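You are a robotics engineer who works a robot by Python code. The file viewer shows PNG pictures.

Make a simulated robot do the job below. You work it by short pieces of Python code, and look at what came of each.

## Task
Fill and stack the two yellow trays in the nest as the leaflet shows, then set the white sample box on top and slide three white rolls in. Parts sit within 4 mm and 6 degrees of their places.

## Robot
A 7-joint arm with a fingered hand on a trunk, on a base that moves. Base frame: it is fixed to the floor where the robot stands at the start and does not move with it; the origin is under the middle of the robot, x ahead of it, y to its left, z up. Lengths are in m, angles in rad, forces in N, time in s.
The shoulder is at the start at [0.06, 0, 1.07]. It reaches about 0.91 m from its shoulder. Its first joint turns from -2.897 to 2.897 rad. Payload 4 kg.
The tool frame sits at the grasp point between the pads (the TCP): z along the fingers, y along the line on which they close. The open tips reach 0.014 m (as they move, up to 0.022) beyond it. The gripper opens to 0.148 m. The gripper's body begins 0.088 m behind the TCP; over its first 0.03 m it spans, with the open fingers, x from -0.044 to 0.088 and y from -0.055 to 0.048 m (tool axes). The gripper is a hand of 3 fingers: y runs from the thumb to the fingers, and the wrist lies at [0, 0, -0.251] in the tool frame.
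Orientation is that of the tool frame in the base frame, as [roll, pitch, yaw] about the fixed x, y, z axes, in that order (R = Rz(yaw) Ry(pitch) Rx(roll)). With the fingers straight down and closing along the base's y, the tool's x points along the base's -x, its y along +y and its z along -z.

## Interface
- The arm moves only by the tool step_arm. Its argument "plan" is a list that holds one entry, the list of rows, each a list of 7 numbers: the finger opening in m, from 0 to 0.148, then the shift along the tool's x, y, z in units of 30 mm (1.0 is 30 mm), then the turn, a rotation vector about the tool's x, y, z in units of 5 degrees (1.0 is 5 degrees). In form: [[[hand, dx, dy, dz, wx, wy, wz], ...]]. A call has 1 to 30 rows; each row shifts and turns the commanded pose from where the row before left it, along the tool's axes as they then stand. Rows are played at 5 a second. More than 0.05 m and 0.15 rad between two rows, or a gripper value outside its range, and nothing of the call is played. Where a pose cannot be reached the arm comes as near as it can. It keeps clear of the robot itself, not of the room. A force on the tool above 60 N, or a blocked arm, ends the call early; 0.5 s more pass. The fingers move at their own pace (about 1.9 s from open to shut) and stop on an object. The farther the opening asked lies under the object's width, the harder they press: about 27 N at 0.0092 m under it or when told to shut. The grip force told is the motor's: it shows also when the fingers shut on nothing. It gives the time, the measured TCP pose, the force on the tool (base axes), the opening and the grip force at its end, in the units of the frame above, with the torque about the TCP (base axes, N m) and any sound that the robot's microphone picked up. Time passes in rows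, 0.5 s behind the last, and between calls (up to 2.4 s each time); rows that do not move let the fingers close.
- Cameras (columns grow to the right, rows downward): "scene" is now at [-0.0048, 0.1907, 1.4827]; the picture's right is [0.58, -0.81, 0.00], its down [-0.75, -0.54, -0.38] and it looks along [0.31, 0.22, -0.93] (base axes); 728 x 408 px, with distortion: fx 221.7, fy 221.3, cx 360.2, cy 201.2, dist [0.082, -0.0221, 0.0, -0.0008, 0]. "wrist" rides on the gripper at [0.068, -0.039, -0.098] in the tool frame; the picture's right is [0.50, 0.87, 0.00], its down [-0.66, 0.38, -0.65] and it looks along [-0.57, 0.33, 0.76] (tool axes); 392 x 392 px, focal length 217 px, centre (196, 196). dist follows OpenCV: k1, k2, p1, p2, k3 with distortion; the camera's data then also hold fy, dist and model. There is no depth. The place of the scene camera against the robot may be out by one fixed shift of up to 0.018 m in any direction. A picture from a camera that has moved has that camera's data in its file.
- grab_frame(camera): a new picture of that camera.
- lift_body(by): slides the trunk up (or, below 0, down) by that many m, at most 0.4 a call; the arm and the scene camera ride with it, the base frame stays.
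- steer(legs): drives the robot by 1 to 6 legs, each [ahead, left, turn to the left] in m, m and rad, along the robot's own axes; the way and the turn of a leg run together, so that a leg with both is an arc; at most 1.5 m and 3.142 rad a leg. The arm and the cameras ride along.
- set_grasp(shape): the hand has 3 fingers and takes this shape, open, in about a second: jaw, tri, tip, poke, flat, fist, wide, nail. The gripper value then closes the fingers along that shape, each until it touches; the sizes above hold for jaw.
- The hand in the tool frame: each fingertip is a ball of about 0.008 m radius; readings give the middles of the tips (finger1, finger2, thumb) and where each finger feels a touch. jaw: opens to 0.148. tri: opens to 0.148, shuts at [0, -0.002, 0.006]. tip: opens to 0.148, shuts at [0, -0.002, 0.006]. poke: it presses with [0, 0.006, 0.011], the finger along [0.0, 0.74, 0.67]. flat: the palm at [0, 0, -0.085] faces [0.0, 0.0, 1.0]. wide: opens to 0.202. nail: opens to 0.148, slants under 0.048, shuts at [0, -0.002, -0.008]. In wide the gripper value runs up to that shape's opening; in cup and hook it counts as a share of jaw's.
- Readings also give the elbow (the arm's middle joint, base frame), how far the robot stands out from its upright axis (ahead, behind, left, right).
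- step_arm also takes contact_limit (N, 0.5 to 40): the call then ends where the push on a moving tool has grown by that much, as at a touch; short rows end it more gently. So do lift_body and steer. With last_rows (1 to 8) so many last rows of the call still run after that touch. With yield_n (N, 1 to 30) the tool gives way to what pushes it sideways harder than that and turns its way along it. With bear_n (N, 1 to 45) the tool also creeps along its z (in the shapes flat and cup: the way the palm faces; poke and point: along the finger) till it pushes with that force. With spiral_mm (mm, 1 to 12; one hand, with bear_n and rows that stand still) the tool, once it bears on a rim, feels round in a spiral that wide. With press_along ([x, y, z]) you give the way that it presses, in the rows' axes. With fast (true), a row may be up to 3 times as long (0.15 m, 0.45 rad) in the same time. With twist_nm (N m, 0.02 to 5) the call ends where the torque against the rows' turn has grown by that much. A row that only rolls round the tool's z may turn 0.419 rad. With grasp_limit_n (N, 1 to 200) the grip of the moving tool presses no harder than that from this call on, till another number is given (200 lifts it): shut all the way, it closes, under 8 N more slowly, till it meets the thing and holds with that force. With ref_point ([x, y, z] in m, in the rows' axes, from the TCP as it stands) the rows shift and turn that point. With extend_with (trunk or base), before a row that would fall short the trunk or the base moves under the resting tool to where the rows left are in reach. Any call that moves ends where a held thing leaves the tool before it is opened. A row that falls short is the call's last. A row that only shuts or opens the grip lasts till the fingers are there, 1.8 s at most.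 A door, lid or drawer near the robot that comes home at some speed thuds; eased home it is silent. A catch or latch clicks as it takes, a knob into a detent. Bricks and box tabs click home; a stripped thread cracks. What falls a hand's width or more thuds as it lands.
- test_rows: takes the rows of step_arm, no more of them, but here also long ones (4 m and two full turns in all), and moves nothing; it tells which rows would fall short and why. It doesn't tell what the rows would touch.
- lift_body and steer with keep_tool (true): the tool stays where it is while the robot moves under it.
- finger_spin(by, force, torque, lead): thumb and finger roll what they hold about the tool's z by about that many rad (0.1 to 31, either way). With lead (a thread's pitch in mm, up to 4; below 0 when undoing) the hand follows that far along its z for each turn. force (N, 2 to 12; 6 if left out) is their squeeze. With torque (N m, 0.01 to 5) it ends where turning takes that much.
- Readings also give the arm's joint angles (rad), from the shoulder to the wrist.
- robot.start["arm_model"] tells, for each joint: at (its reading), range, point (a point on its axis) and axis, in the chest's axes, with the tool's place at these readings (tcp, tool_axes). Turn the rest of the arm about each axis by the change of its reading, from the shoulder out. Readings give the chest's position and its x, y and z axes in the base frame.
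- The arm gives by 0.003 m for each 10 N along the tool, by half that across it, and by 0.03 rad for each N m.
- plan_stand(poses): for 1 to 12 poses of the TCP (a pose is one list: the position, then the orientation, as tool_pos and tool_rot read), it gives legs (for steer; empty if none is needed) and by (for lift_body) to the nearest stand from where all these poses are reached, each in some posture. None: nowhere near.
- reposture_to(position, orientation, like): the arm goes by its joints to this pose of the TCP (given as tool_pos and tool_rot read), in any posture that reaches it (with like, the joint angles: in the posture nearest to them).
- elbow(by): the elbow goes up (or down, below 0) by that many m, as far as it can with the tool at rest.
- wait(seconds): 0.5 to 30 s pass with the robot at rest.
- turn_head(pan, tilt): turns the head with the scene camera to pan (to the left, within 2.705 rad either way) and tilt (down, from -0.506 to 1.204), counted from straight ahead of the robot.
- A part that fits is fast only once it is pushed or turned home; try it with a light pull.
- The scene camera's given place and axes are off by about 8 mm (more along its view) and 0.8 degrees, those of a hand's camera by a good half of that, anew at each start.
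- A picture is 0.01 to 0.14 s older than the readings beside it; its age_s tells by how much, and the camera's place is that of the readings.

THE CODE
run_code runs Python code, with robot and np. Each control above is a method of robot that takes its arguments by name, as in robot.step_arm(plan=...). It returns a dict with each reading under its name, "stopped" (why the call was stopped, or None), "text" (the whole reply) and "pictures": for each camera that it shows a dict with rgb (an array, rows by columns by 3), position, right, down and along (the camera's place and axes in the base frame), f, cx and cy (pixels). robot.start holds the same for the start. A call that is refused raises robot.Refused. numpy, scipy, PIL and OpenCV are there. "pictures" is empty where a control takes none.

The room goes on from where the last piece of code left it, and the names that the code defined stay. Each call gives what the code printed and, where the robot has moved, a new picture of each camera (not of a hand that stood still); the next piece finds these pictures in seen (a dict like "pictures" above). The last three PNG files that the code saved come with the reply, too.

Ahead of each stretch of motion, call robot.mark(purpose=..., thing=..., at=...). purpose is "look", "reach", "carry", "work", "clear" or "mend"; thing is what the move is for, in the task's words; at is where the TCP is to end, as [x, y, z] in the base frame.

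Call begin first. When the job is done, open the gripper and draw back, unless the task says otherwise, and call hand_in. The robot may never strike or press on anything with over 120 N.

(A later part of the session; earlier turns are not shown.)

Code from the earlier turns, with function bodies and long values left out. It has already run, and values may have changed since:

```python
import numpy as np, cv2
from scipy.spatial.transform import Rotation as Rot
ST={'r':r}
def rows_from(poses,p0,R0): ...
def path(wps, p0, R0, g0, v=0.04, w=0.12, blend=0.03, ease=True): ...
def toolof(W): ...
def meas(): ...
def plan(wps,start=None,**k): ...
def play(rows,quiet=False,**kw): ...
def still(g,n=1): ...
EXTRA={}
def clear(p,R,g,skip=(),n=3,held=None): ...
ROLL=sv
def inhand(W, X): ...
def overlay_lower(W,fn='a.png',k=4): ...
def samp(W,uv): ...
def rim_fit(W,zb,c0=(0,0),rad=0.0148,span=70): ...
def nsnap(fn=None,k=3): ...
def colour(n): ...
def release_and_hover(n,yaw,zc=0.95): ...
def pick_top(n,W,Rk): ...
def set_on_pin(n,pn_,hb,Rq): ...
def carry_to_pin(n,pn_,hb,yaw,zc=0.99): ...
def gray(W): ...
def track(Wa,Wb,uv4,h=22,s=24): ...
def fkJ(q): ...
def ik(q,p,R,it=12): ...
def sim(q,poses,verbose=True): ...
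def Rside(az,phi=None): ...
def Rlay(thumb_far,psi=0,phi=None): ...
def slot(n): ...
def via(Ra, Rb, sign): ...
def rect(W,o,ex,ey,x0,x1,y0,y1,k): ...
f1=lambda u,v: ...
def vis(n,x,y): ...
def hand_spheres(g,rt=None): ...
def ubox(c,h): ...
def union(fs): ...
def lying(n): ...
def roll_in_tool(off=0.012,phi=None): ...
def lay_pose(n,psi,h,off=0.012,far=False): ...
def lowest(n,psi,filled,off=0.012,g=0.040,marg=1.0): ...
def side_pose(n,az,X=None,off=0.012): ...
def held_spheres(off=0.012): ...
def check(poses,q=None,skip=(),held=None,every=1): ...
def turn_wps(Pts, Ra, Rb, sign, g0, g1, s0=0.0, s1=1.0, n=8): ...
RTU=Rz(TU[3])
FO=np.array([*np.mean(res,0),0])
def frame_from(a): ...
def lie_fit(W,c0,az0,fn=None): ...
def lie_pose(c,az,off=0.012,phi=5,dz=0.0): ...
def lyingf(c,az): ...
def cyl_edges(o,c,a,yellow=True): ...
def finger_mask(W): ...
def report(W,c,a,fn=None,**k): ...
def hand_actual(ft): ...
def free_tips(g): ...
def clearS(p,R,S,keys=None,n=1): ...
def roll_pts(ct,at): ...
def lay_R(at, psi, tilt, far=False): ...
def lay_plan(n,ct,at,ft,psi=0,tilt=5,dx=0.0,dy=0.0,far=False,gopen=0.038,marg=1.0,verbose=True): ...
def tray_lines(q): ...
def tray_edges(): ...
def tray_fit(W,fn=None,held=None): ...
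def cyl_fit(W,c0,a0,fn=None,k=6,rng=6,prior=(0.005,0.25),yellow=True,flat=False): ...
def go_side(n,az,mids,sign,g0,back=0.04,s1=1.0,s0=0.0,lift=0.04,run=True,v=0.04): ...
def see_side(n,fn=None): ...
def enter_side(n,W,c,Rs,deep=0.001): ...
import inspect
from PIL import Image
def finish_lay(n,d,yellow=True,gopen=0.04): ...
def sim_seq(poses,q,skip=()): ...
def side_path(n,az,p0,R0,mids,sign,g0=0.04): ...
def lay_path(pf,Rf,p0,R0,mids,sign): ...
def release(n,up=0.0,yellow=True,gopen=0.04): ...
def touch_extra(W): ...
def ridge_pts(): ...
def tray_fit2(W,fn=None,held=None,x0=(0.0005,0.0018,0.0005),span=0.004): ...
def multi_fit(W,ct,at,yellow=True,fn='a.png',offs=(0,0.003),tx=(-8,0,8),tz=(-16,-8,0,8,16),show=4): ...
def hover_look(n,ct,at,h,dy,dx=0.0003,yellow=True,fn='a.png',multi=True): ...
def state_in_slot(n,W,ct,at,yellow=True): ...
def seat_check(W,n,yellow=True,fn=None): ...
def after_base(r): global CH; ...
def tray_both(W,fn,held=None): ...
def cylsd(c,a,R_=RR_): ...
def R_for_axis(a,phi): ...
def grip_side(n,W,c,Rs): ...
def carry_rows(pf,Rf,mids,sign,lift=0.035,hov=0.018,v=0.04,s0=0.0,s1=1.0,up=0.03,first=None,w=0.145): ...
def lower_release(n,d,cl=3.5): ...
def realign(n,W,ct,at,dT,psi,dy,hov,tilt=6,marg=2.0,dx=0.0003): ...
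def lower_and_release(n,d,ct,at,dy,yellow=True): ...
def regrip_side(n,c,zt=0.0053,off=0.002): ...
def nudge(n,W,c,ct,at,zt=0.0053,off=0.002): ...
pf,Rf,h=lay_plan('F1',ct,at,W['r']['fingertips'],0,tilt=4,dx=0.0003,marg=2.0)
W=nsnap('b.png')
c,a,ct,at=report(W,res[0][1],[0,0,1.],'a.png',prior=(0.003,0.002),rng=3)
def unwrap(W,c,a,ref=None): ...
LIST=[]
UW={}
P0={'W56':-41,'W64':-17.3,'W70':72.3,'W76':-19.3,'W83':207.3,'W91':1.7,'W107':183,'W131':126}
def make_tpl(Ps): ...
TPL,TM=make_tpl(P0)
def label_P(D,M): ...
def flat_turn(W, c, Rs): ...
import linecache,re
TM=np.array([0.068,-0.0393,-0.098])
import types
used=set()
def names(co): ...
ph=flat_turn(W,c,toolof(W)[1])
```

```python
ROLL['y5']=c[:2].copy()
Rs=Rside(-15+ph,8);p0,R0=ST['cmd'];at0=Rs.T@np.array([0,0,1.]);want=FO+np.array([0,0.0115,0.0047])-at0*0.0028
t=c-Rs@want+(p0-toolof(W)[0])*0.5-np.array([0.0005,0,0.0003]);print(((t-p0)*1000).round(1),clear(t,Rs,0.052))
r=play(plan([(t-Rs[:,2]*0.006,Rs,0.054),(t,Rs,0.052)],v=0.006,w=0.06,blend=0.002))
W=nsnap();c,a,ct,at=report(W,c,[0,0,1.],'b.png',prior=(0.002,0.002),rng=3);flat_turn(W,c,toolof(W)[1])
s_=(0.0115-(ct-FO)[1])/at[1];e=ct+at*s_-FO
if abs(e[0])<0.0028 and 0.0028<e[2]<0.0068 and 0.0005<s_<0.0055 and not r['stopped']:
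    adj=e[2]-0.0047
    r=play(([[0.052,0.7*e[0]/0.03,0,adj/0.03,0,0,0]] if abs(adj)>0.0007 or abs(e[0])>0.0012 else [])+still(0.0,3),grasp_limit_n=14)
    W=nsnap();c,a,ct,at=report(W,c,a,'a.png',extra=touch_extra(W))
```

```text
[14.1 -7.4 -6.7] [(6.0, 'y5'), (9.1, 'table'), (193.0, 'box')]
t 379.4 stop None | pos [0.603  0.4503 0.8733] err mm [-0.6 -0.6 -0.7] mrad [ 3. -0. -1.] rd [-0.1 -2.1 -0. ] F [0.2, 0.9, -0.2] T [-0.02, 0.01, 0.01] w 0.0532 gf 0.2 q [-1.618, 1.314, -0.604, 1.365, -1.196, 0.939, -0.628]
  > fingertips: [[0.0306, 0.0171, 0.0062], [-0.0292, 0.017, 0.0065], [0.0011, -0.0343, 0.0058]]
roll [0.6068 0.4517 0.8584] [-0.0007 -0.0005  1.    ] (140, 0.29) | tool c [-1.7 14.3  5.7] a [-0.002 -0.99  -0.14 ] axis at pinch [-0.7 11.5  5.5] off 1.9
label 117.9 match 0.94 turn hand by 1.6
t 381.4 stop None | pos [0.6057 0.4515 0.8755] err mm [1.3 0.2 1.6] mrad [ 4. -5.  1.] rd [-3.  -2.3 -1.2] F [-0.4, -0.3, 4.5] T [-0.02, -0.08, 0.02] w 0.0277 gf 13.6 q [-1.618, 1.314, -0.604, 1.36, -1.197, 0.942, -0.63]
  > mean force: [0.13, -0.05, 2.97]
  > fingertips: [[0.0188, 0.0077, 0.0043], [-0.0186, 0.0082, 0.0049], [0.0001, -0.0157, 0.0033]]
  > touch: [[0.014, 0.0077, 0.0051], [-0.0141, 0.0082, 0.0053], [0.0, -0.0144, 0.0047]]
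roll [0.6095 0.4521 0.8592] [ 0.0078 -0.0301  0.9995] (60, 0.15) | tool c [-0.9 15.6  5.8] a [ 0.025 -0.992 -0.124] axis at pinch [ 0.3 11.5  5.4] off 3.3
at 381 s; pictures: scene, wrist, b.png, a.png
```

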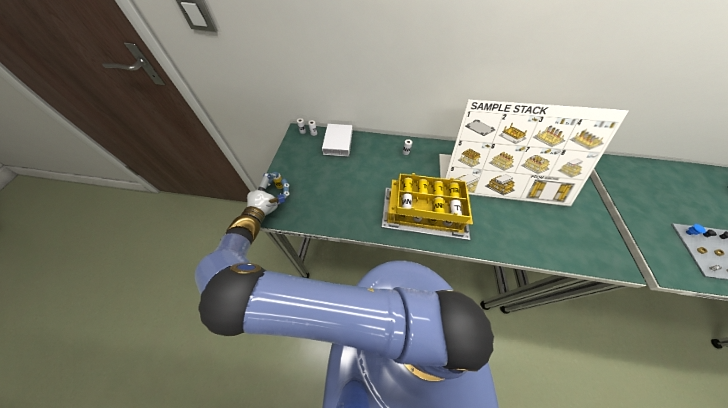

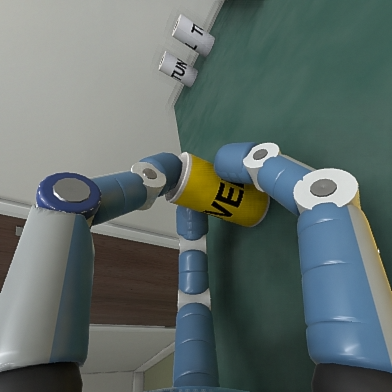

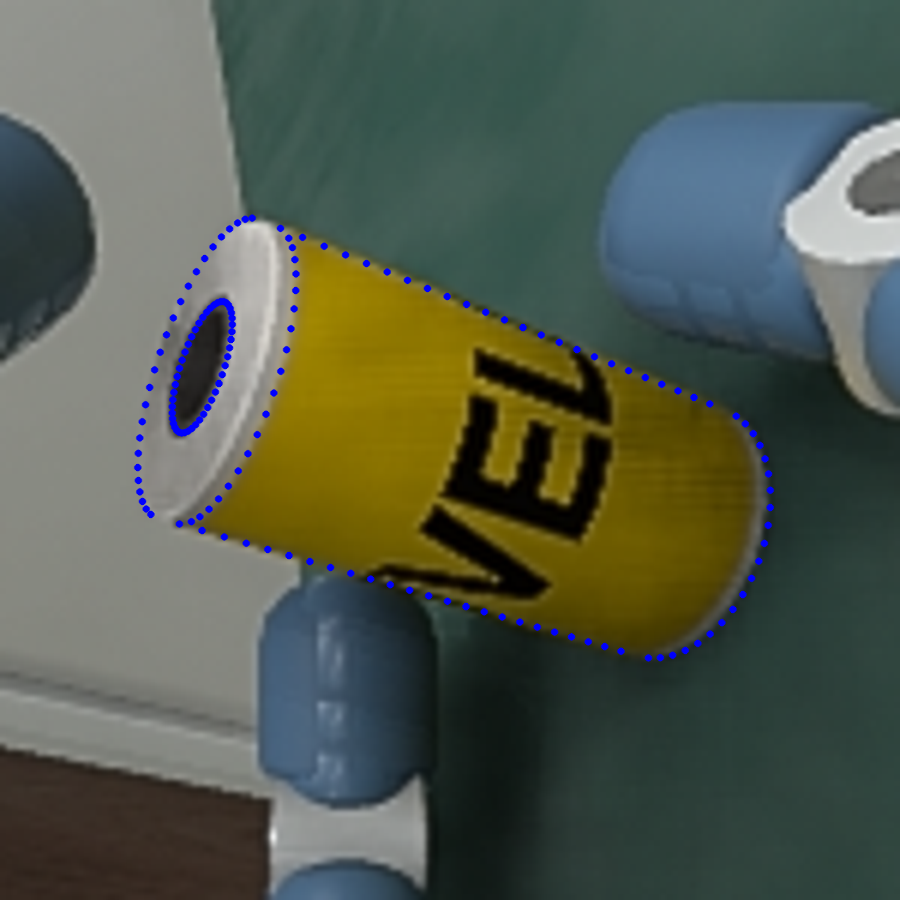

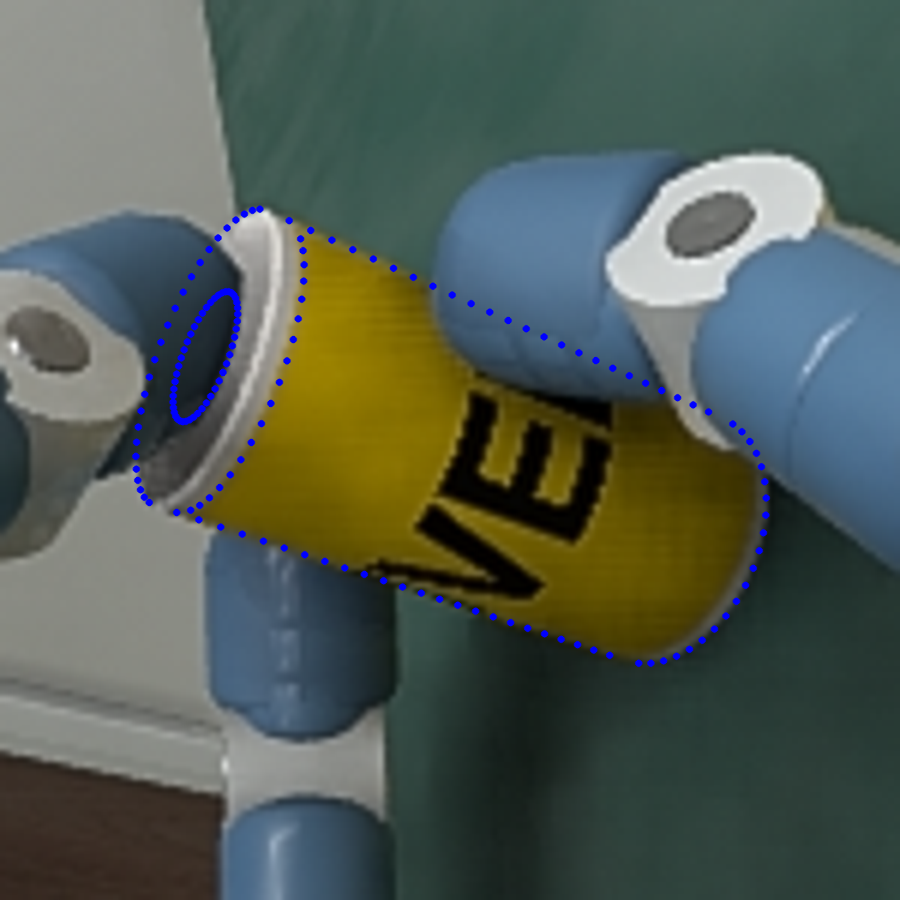

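```python
ROLL.pop('y5',None)
robot.mark(purpose='carry',thing='yellow roll to the upper tray, front row',at=[float(x) for x in pf])
p0,R0=ST['cmd']
r=play(rows_from([(p0+[0,0,0.002],R0,0.015),(p0+[0,0,0.006],R0,0.015),(p0+[0,0,0.010],R0,0.015)],p0,R0))
W=nsnap();c,a,ct,at=multi_fit(W,ct,at,True,'a.png',offs=(0,0.003),tx=(0,),tz=(-5,0,5),show=2)
pf,Rf,h=lay_plan('F1',ct,at,W['r']['fingertips'],0,tilt=4,dx=0.0003,marg=2.0)
rows,ph_=carry_rows(pf+[-0.0005,0.0015,0],Rf,[(0.59,0.38,0.99),(0.55,0.14,1.03)],1,hov=0.013,v=0.045,s1=0.85,first=ST['cmd'][0]+[0,0,0.025])
```

```text
t 382.5 stop None | pos [0.6041 0.4503 0.8839] err mm [-0.3 -1.   0. ] mrad [ 2. -3.  1.] rd [-1.2 -0.5 -1. ] F [-0.2, 0.2, -1.1] T [0.0, -0.04, 0.04] w 0.0277 gf 6.8 q [-1.62, 1.292, -0.606, 1.377, -1.199, 0.937, -0.639]
  > fingertips: [[0.0184, 0.0082, 0.0047], [-0.0197, 0.0088, 0.0053], [-0.0001, -0.0148, 0.003]]
  > touch: [[0.0142, 0.01, 0.0048], [-0.0139, 0.0094, 0.0053], [0.0008, -0.0094, 0.0036]]
(60, 0.1) [-1.1 19.7  6.2] [ 0.021 -0.991 -0.133]
(60, 0.1) [-1.1 19.7  6.2] [ 0.021 -0.991 -0.133]
roll [0.6077 0.451  0.8635] [ 0.0017 -0.0233  0.9997] (60, 0.1) | tool c [-1.1 19.7  6.2] a [ 0.021 -0.991 -0.132] axis at pinch [ 0.2 11.5  5.2] off 7.4
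F1 psi 0 tilt 4 drop 31.0 (2.4, 'uwalls') roll gaps [(2.2, 'uwalls'), (3.5, 'udiv'), (8.4, 'LB1')]
hand mm [(38.4, 'table'), (67.8, 'table'), (100.8, 'table'), (120.3, 'table'), (135.0, 'table'), (147.9, 'table'), (157.5, 'table'), (151.0, 'uends'), (125.4, 'uends'), (98.4, 'uends'), (73.4, 'uends'), (54.2, 'uends'), (38.3, 'ulugs'), (10.6, 'uwalls')] min (10.6, 'uwalls', 26) | arm (0.096, 'table') ik 0.0 q [-1.14 -0.04 -1.16  2.31 -0.05  0.78  0.06] margin 0.25
28 every row is in reach
at 382 s; pictures: scene, wrist, a.png
```

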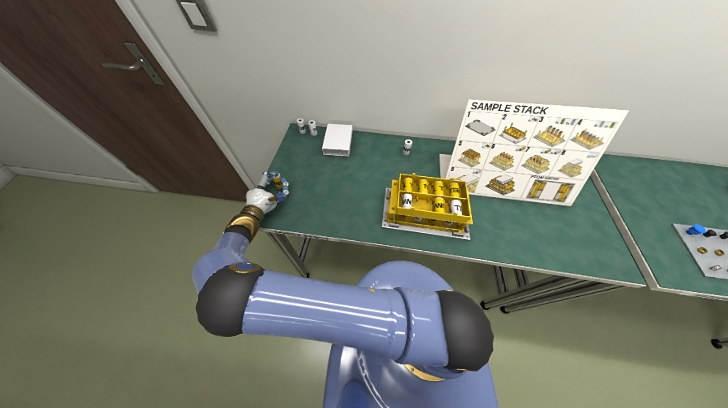

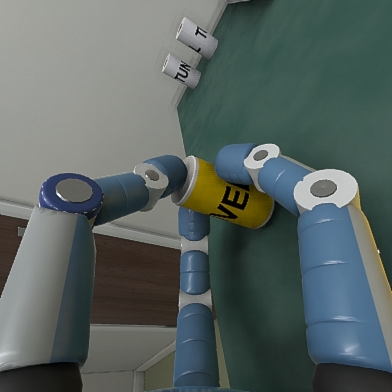

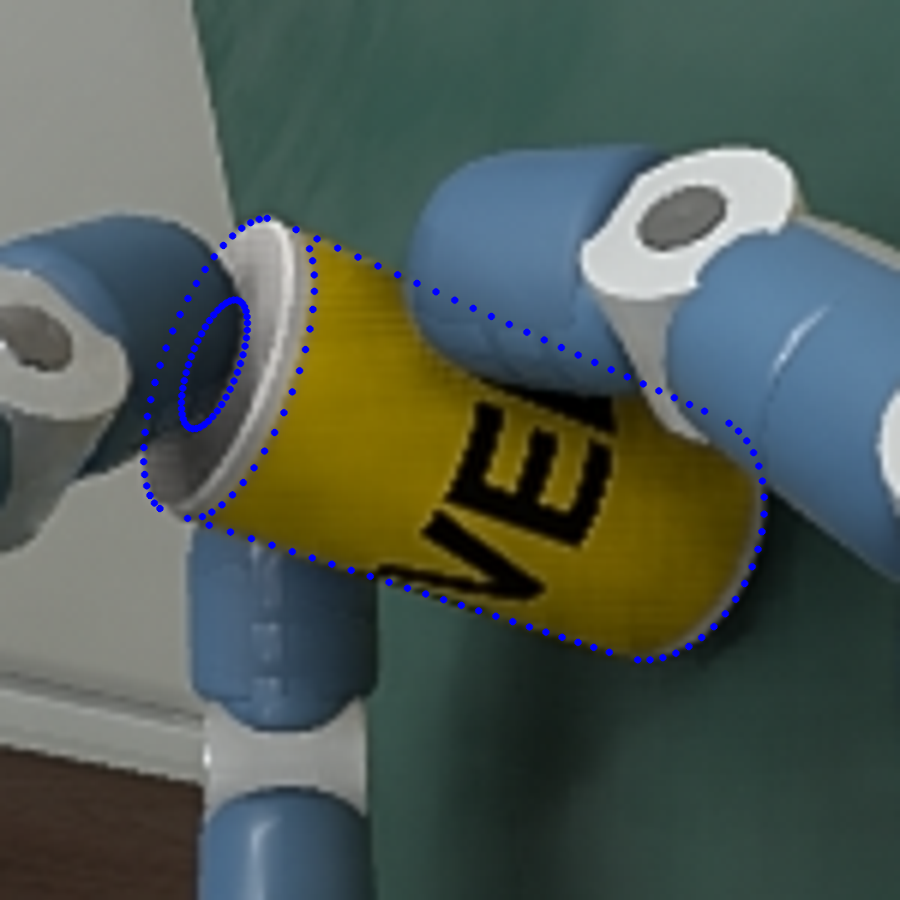

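```python
r=play(rows)
W,ct2,at2,dT,d=hover_look('F1',ct,at,h,0.0)
tray_fit(W,None,roll_pts(ct2,at2))
```

```text
t 383.2 stop stopped in row 2: the held thing left the tool; the commanded pose is now the measured one | pos [0.6047 0.4513 0.8864] err mm [110.4 493.4 -83.7] mrad [-2101.   143.  2269.] rd [-1.2 -2.5 -1.1] F [-0.3, 0.5, -0.2] T [-0.03, -0.03, 0.02] w 0.0275 gf 8.8 q [-1.62, 1.286, -0.606, 1.379, -1.203, 0.939, -0.641]
  > fingertips: [[0.0198, 0.009, 0.005], [-0.0197, 0.0088, 0.0053], [0.0001, -0.0143, 0.0027]]
  > touch: [[0.0145, 0.009, 0.0064], [-0.0132, 0.0092, 0.005], [0.0, -0.0103, 0.0034]]
  > stopped in row 2: the held thing left the tool; the commanded pose is now the measured one
(60, 0.09) [-0.9 19.5  6.2] [ 0.02  -0.99  -0.138]
(60, 0.09) [-0.8 19.4  6.1] [ 0.02  -0.99  -0.138]
roll [0.6082 0.4518 0.8663] [-0.0028 -0.024   0.9997] (60, 0.1) | tool c [-0.8 19.4  6.1] a [ 0.02  -0.99  -0.138] axis at pinch [ 0.4 11.5  5.1] off 7.1
Traceback (most recent call last):
  File "code109", line 6, in hover_look
    dT=tray_fit2(W,'b.png',roll_pts(ct,at))
  File "code106", line 36, in tray_fit2
    x=min(G,key=sc);x=minimize(lambda y:sc(y/1000),x*1000,method='Nelder-Mead',options=dict(xatol=0.02,fatol=0.001)).x/1000
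  File "code106", line 34, in sc
    uv=proj(q,X0+x);return -(np.tanh(map_coordinates(H,[uv[:,1],uv[:,0]],order=1,mode='nearest')/0.3)*w).sum()+((x[2]-x0[2])/0.001)**2*0.7
  File "code2", line 17, in proj
    return cv2.projectPoints(Y.reshape(-1,1,3),np.zeros(3),np.zeros(3),K,d)[0].reshape(-1,2)
           ^^^^^^^^^^^^^^^^^^^^^^^^^^^^^^^^^^^^^^^^^^^^^^^^^^^^^^^^^^^^^^^^^^^^^^^^^^^
AttributeError: 'NoneType' object has no attribute 'reshape'
at 383 s; pictures: scene, wrist, a.png
```

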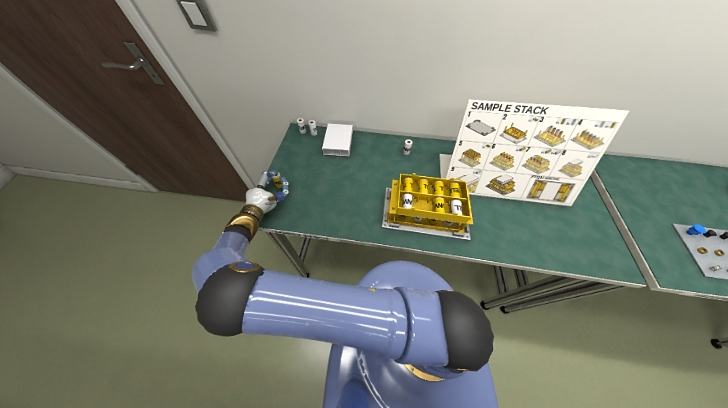

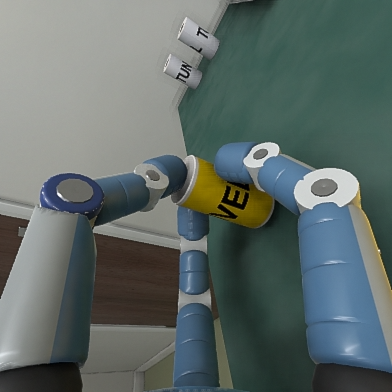

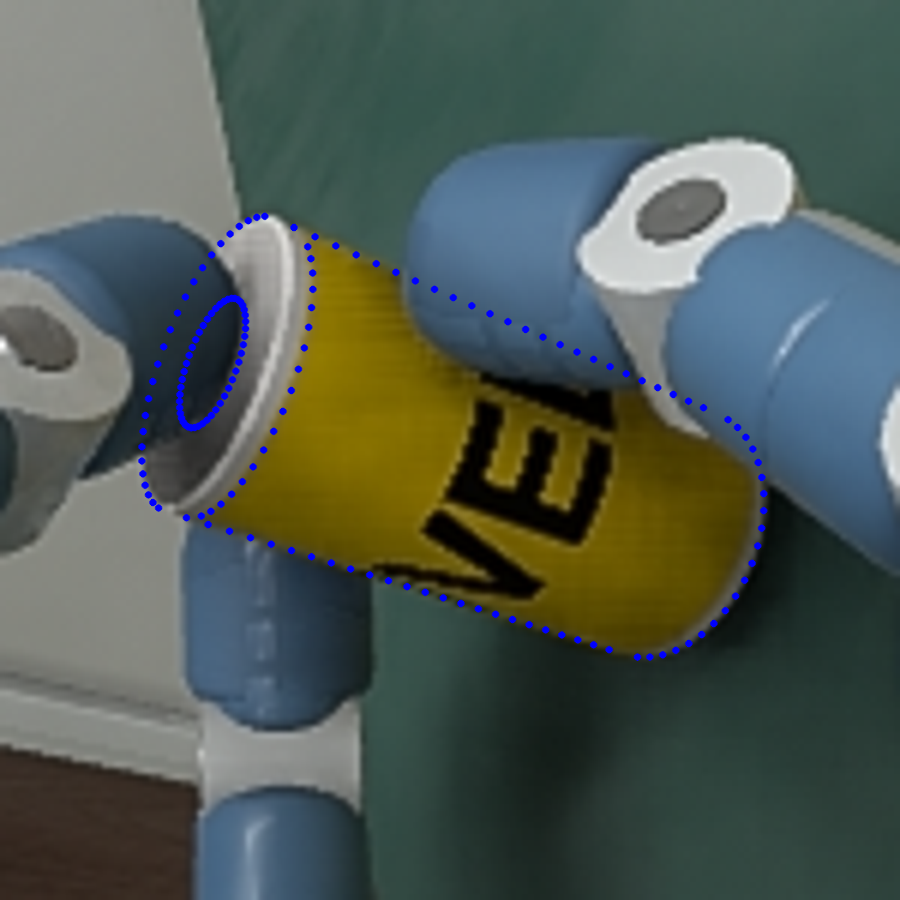

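```python
ST['g']=0.011
rows,ph_=carry_rows(pf+[-0.0015,0.0015,0],Rf,[(0.59,0.38,0.99),(0.55,0.14,1.03)],1,hov=0.013,v=0.045,s1=0.85,first=ST['cmd'][0]+[0,0,0.025])
r=play(rows)
if not r['stopped']:
    W,ct2,at2,dT,d=hover_look('F1',ct+[0,0.002,0],at,h,0.0)
    tray_fit(W,None,roll_pts(ct2,at2))
```

```text
hand mm [(40.6, 'table'), (69.5, 'table'), (102.1, 'table'), (120.6, 'table'), (135.3, 'table'), (148.1, 'table'), (157.7, 'table'), (150.4, 'uends'), (124.8, 'uends'), (97.8, 'uends'), (73.1, 'uends'), (54.1, 'uends'), (38.2, 'ulugs'), (10.5, 'uwalls')] min (10.5, 'uwalls', 26) | arm (0.098, 'table') ik 0.0 q [-1.14 -0.04 -1.16  2.32 -0.06  0.78  0.07] margin 0.25
28 every row is in reach
t 389.3 stop None | pos [ 0.4929 -0.0439  0.9699] err mm [-0.4 -1.8 -0.1] mrad [-1. -0.  1.] rd [-0.7 -1.5 -0.6] F [-0.5, -0.5, -0.6] T [0.03, 0.0, -0.01] w 0.0256 gf 6.9 q [-1.218, -0.052, -1.229, 2.32, -0.077, 0.778, 0.075]
  > fingertips: [[0.0191, 0.0073, 0.0039], [-0.0192, 0.0064, 0.005], [-0.0007, -0.0114, 0.0022]]
  > touch: [[0.0141, 0.0066, 0.0041], [-0.0138, 0.0056, 0.0047], [-0.0001, -0.0062, 0.003]]
(57, 0.1) [-1.3 21.7  8.3] [ 0.027 -0.975 -0.221]
(57, 0.11) [-1.3 21.7  8.2] [ 0.027 -0.975 -0.221]
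roll [ 0.5149 -0.046   0.9631] [-0.9849  0.0675  0.1596] (57, 0.11) | tool c [-1.3 21.7  8.2] a [ 0.028 -0.975 -0.222] axis at pinch [ 0.1 11.5  6.1] off 9.5
tray (ridges) shift mm [ 0.9 -0.   0.6] n 142 score 0.55
move mm [  0.8   0.6 -10.4] axis in tray [-0.987  0.007  0.16 ] tips [[0.0191, 0.0073, 0.0039], [-0.0192, 0.0064, 0.005], [-0.0007, -0.0114, 0.0022]]
tray shift mm [0.  0.4 1.1] yaw 0.12 n 51 res 0.19
at 389 s; pictures: scene, wrist, a.png, b.png
```

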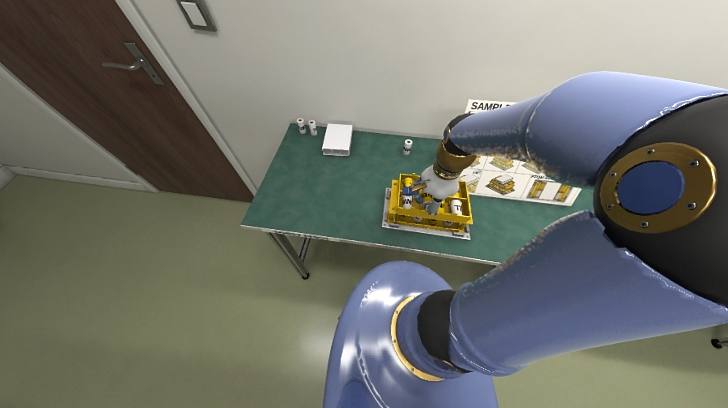

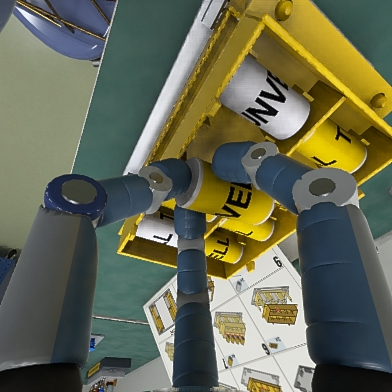

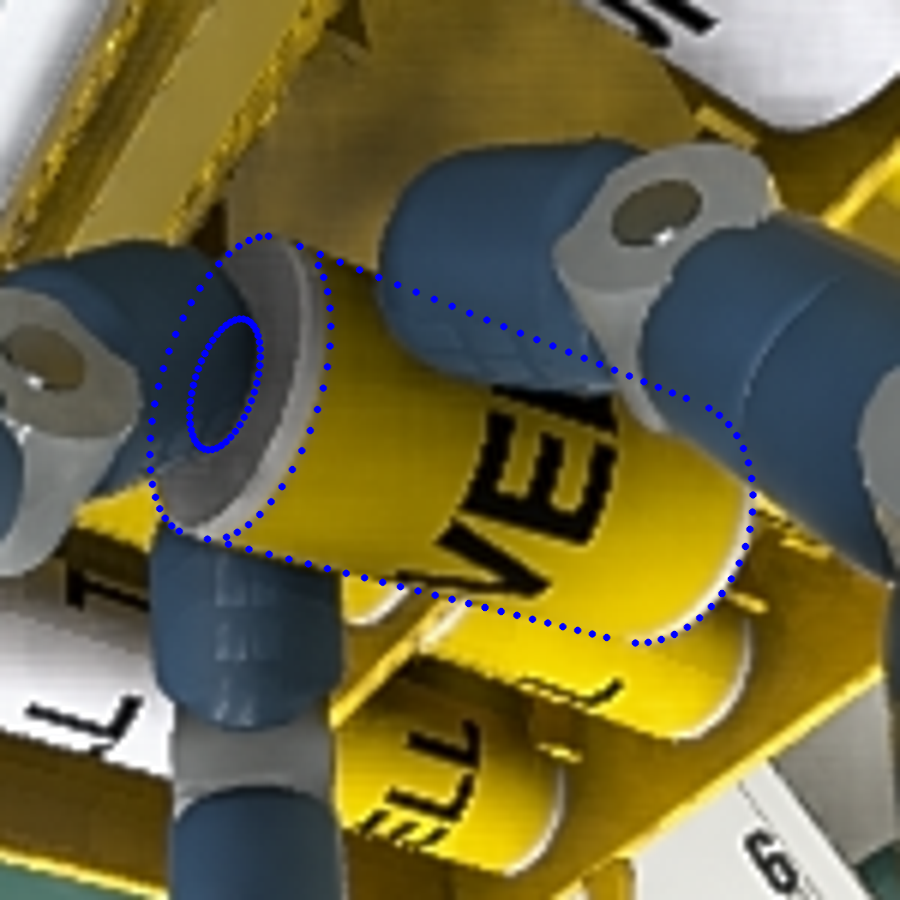

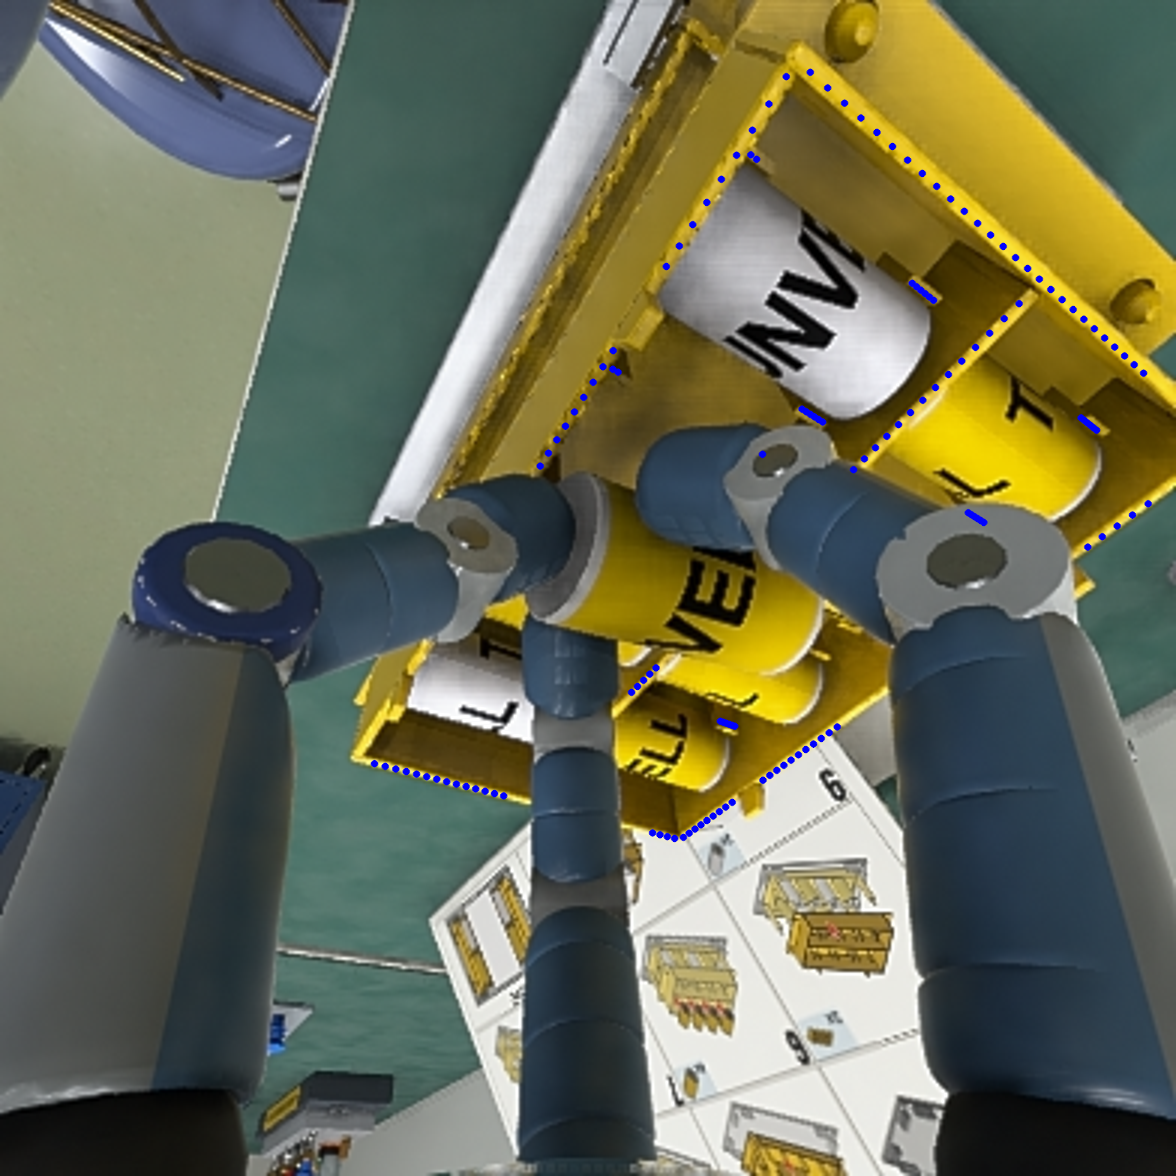

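```python
W=lower_and_release('F1',d+[0.0003,0.0002,-0.0015],ct2,at2,0.0,True)
```

```text
t 390.2 stop stopped in row 3: the held thing left the tool; the commanded pose is now the measured one | pos [ 0.494  -0.0418  0.9654] err mm [-0.4 -0.4  7.3] mrad [-2.  1.  3.] rd [-0.5 -3.4  0.3] F [0.2, -0.3, -0.3] T [-0.01, 0.02, 0.0] w 0.027 gf 9.2 q [-1.222, -0.024, -1.244, 2.323, -0.038, 0.764, 0.037]
  > fingertips: [[0.0191, 0.0073, 0.0039], [-0.0188, 0.0061, 0.004], [-0.0002, -0.0123, 0.0018]]
  > touch: [[0.0147, 0.0076, 0.0042], [-0.0143, 0.0061, 0.0043], [0.0012, -0.0057, 0.0076]]
  > stopped in row 3: the held thing left the tool; the commanded pose is now the measured one
(70, 0.13) [-0.7 22.4  8.6] [-0.    -0.97  -0.243]
roll [ 0.5169 -0.0434  0.9582] [-0.983   0.0364  0.1802] (70, 0.17) | tool c [-0.7 22.5  8.7] a [-0.001 -0.971 -0.241] axis at pinch [ 0.3 11.5  6.2] off 10.4
tray (ridges) shift mm [ 0.9  2.6 -0.3] n 132 score 0.62
roll in slot frame mm [ 1.5 -0.4 37.4] axis [-0.983 -0.024  0.18 ]
[(5.1, 'udiv'), (7.6, 'uwalls'), (9.7, 'LB1')] [(13.0, 'uwalls'), (18.0, 'ulugs'), (26.8, 'LF2')]
NOT released
at 390 s; pictures: scene, wrist, a.png
```

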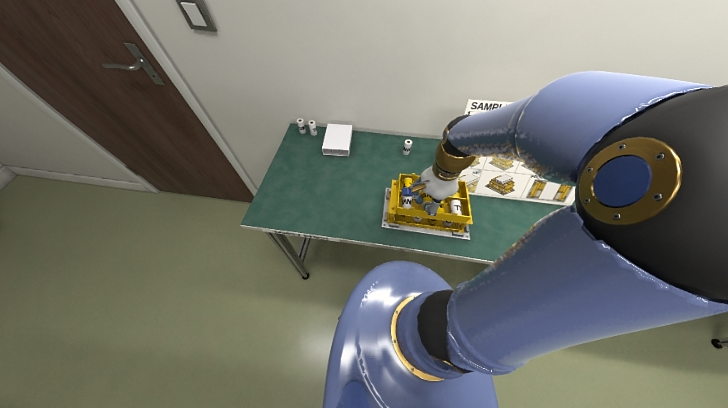

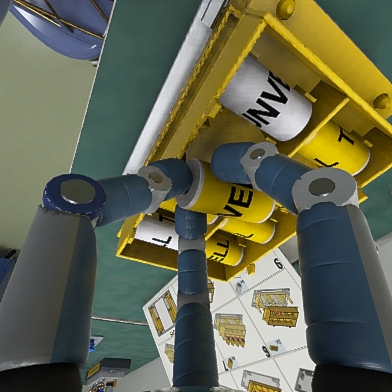

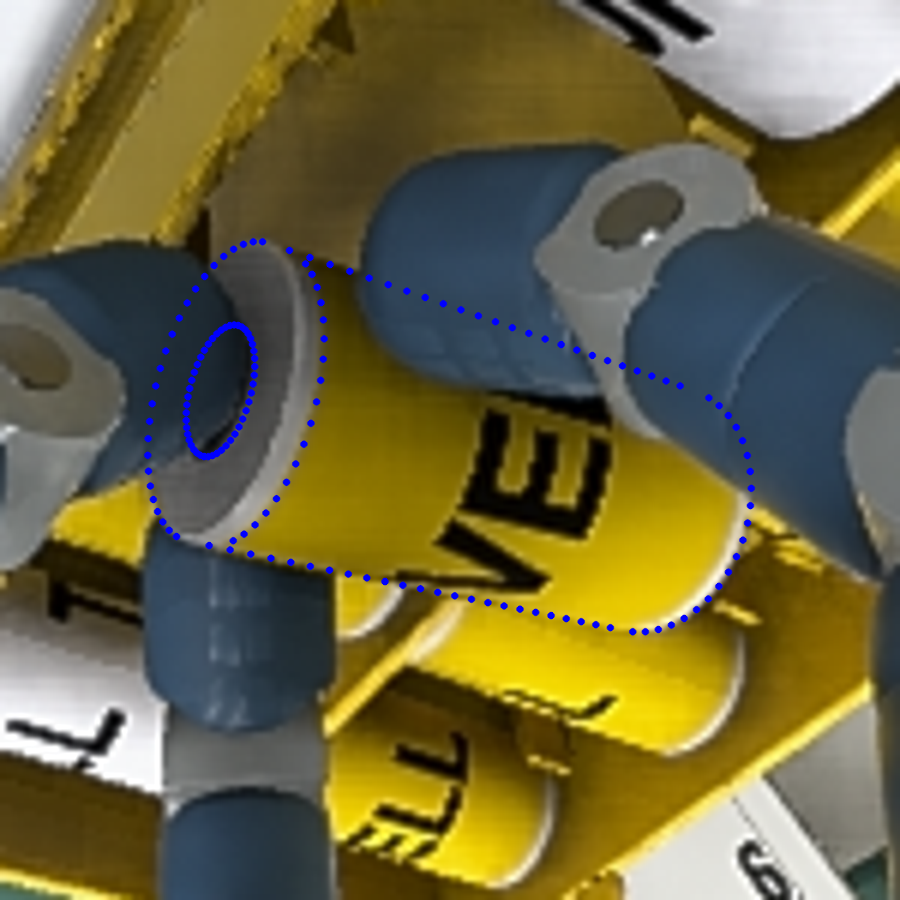

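```python
p,R=toolof(W)
c,a,ct3,at3=multi_fit(W,ct2,at2,True,None,offs=(0,0.0015),tx=(0,),tz=(-4,0,4),show=0);dT=tray_fit2(W,None,roll_pts(ct3,at3))
Rf=lay_R(at3,0,5.5);pf=slot('F1')+dT+RTU@[0.0006,0,0.0305]-Rf@ct3
p0,R0=ST['cmd'];print(((pf-p)*1000).round(1),np.degrees(Rot.from_matrix(Rf@R.T).as_rotvec()).round(1))
poses=path([(p0+pf-p,Rf@R.T@R0,0.011)],p0,R0,0.011,v=0.004,w=0.05,ease=False)
rows=rows_from(poses,p0,R0)+still(0.011,1)+still(0.04,2)
r=play(rows)
W=nsnap('b.png')
if not r['stopped']: EXTRA['LF1']=lying('F1');seat_check(W,'F1',True,'a.png');tray_fit(W)
```

```text
roll [ 0.5169 -0.0434  0.9582] [-0.983   0.0364  0.1802] (70, 0.17) | tool c [-0.7 22.5  8.7] a [-0.001 -0.971 -0.241] axis at pinch [ 0.3 11.5  6.2] off 10.4
tray (ridges) shift mm [ 0.9  2.6 -0.3] n 132 score 0.62
[-1.4  1.1 -8.9] [-0.  -4.9 -1.4]
t 391.4 stop stopped in row 4: the held thing left the tool; the commanded pose is now the measured one | pos [ 0.4927 -0.0406  0.9613] err mm [0.1 0.2 4.8] mrad [-1. 24.  9.] rd [-1.  -4.4 -0.8] F [-0.6, 0.1, 0.1] T [0.01, 0.0, -0.01] w 0.0276 gf 9.3 q [-1.19, -0.105, -1.175, 2.382, -0.171, 0.684, 0.185]
  > fingertips: [[0.0191, 0.0073, 0.0039], [-0.0188, 0.0061, 0.004], [-0.0002, -0.0123, 0.0018]]
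  > touch: [[0.0136, 0.0075, 0.0036], [-0.0144, 0.0059, 0.004], [0.0015, -0.0083, 0.0073]]
  > stopped in row 4: the held thing left the tool; the commanded pose is now the measured one
at 391 s; pictures: scene, wrist, b.png
```

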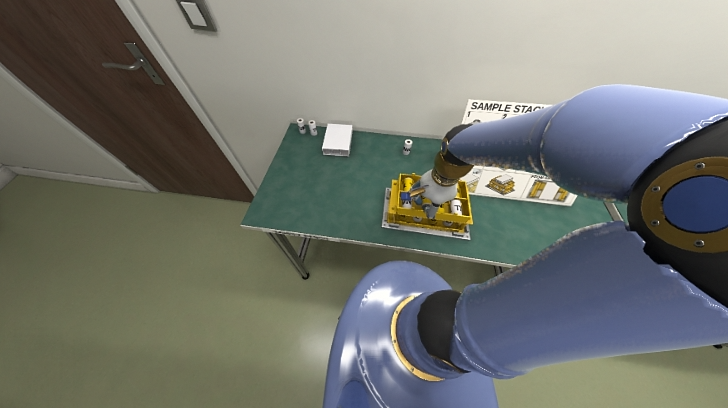

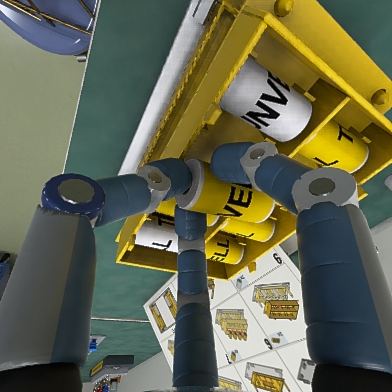

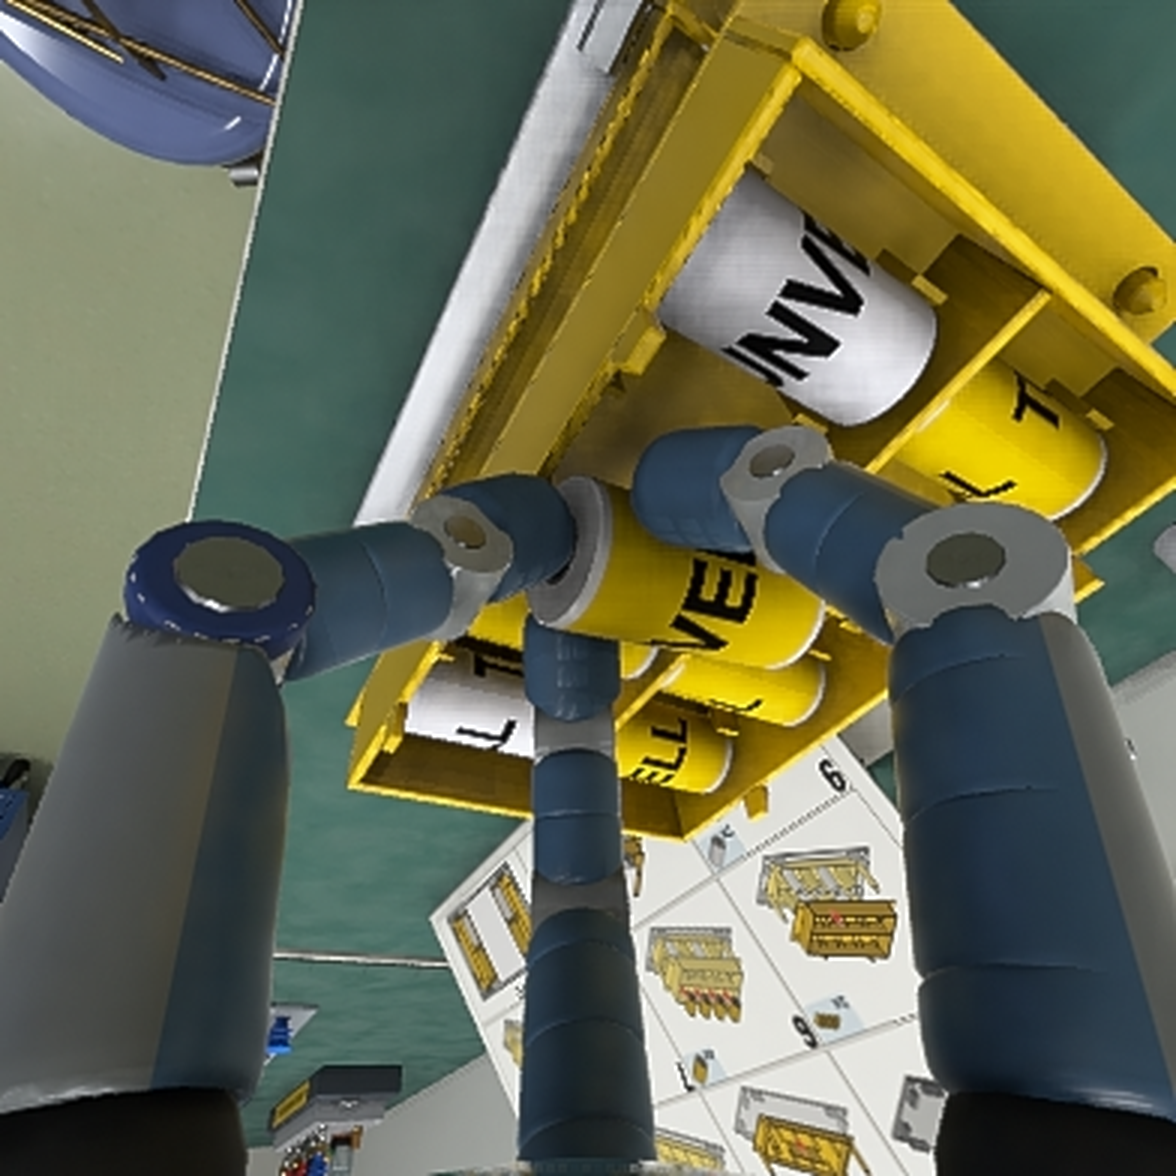

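```python
import inspect
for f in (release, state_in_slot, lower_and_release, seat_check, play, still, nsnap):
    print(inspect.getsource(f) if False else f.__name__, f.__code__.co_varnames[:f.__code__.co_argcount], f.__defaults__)
W=nsnap(); 
print(state_in_slot('F1',W,ct3,at3))
print(ST.keys())
```

```text
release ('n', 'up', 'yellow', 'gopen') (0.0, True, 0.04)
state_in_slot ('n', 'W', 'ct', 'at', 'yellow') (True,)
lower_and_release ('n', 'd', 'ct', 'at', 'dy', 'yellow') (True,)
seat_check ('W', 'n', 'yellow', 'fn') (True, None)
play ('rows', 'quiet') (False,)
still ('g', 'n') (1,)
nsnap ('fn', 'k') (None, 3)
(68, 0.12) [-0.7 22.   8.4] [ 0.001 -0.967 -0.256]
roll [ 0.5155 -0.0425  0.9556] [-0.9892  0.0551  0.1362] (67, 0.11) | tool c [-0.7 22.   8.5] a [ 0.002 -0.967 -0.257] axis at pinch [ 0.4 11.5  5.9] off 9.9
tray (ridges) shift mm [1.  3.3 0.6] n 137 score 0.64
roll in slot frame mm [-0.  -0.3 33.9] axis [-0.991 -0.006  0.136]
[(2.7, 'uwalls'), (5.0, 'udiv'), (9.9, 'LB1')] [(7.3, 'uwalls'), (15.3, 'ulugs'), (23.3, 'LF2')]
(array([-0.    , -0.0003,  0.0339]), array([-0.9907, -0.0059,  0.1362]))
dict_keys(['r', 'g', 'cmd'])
at 391 s; pictures: a.png
```

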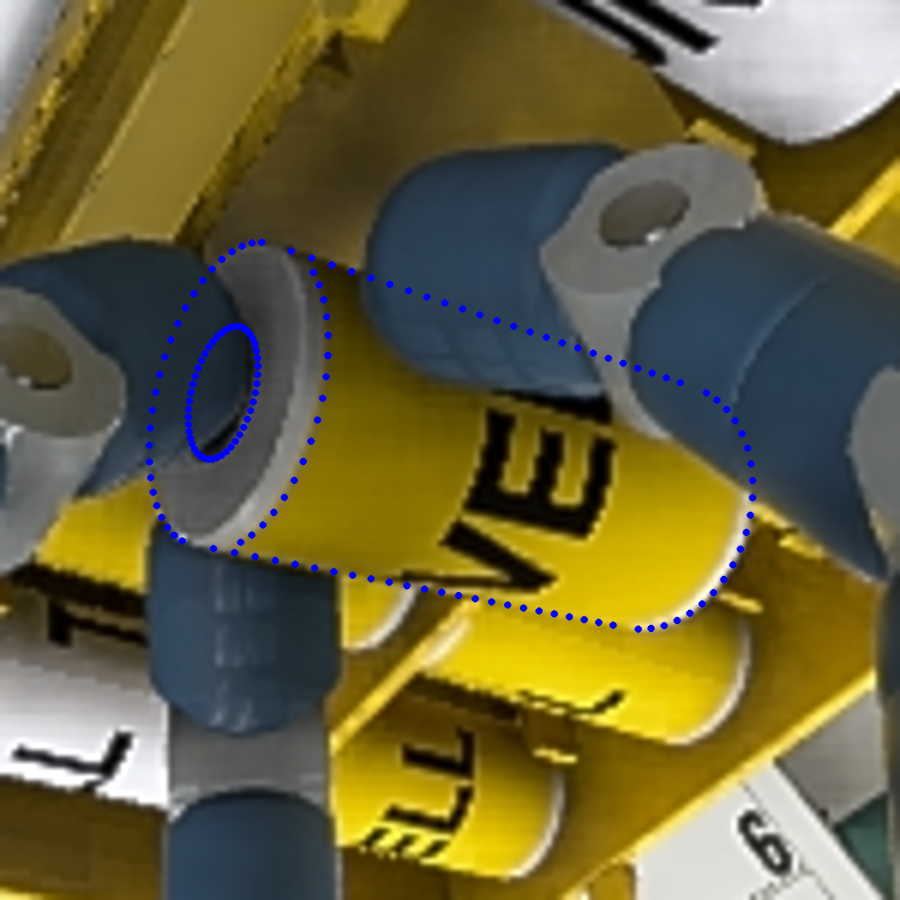

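```python
p,R=ST['cmd']
pf=p+np.array([0.0004,0.0002,-0.0034])
robot.mark(purpose='carry',thing='yellow roll in the upper tray',at=[float(v) for v in pf])
ST['g']=0.006
poses=[(p+(pf-p)*0.6,R,0.006),(pf,R,0.006)]
try:
    rows=rows_from(poses,p,R)
    print(rows)
except Exception as e:
    print('err',e)
```

```text
[[0.006, 0.004585626152721884, -0.0006168001170776274, 0.06842946434397058, 0.0, 0.0, 0.0], [0.006, 0.0030570841018144083, -0.0004112000780526566, 0.04561964289598277, 0.0, 0.0, 0.0]]
at 391 s; pictures: none, as the robot has not moved
```

```python
r=play(rows,False) 
print(ST['cmd'][0], meas()[0])
W=nsnap(); res=state_in_slot('F1',W,ct3,at3)
```

```text
t 392.3 stop None | pos [ 0.4934 -0.042   0.9574] err mm [ 0.3 -1.6 -0.5] mrad [-3.  0.  1.] rd [-0.6 -2.9 -0. ] F [-0.1, 0.8, -0.3] T [0.0, -0.01, -0.02] w 0.0275 gf 6.1 q [-1.201, -0.082, -1.196, 2.386, -0.14, 0.668, 0.154]
  > fingertips: [[0.0192, 0.0067, 0.0049], [-0.0195, 0.0078, 0.0039], [0.0001, -0.0143, 0.0022]]
  > touch: [[0.0138, 0.0073, 0.0048], [-0.0138, 0.0075, 0.0046], -]
[ 0.4931 -0.0404  0.9579] [ 0.4934 -0.042   0.9574]
(86, 0.13) [-0.1 22.2  9.9] [-0.02  -0.943 -0.332]
roll [ 0.5166 -0.0433  0.9503] [-0.976   0.0335  0.2154] (86, 0.14) | tool c [-0.1 22.2  9.9] a [-0.019 -0.943 -0.333] axis at pinch [ 0.7 11.5  6.4] off 10.4
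tray (ridges) shift mm [1.1 2.1 0.3] n 135 score 0.64
roll in slot frame mm [ 0.9  0.1 28.9] axis [-0.976 -0.027  0.215]
[(1.3, 'uwalls'), (3.8, 'udiv'), (9.3, 'LB1')] [(3.1, 'uwalls'), (14.1, 'ulugs'), (20.2, 'LF2')]
at 392 s; pictures: scene, wrist, a.png
```

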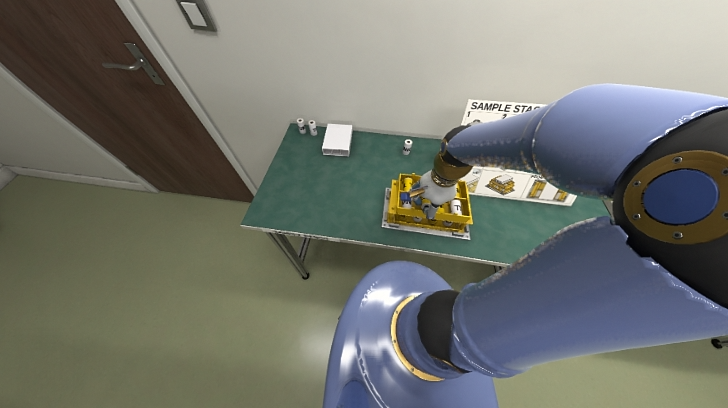

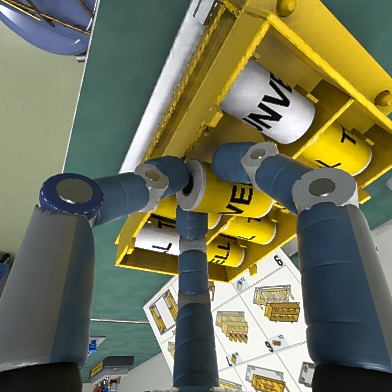

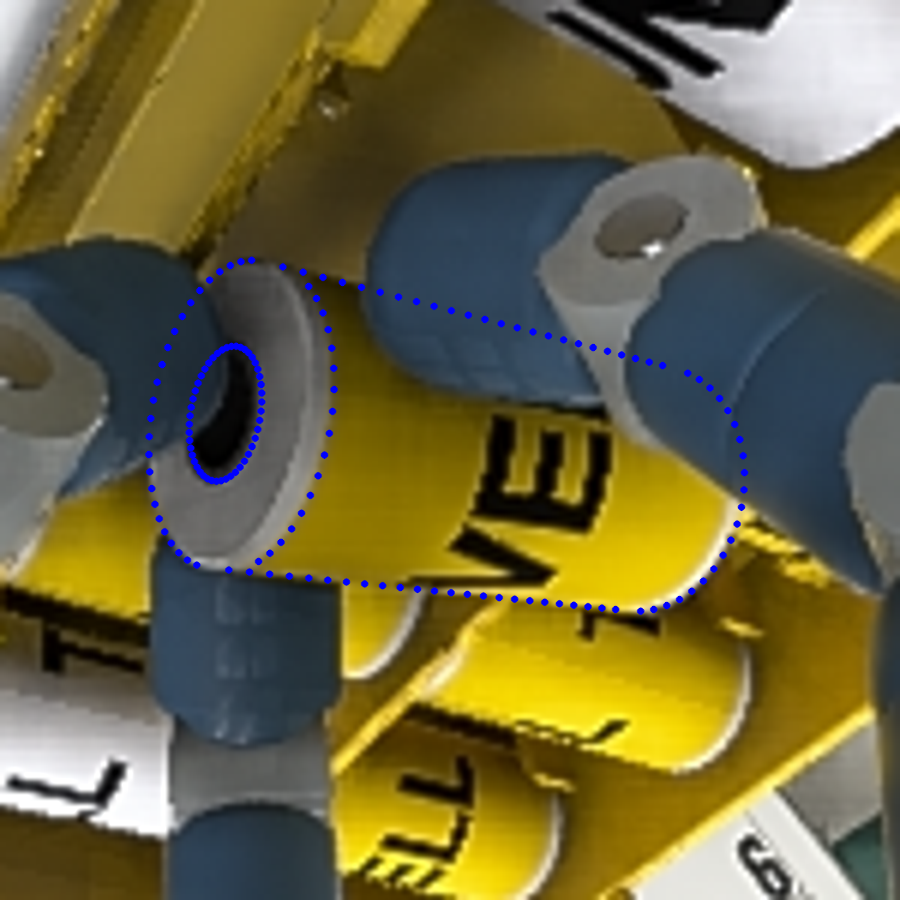

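```python
release('F1',0.0,True)
```

```text
t 393.4 stop None | pos [ 0.4934 -0.042   0.9574] err mm [ 0.3 -1.6 -0.6] mrad [-3. -0.  1.] rd [-0.5 -2.8 -0.1] F [0.0, -1.1, 0.9] T [0.02, -0.04, 0.0] w 0.0394 gf 0.1 q [-1.201, -0.08, -1.196, 2.386, -0.138, 0.667, 0.154]
  > mean force: [0.02, -0.04, -0.09]
  > fingertips: [[0.025, 0.0143, 0.0067], [-0.0237, 0.0143, 0.0063], [0.0, -0.0285, 0.0054]]
tray (ridges) shift mm [0.7 1.4 1. ] n 181 score 0.58
F1 off mm [ 0.9  0.5 -0. ] axis [-0.999  0.032  0.   ] (45, 0.26)
at 393 s; pictures: scene, wrist, a.png
```

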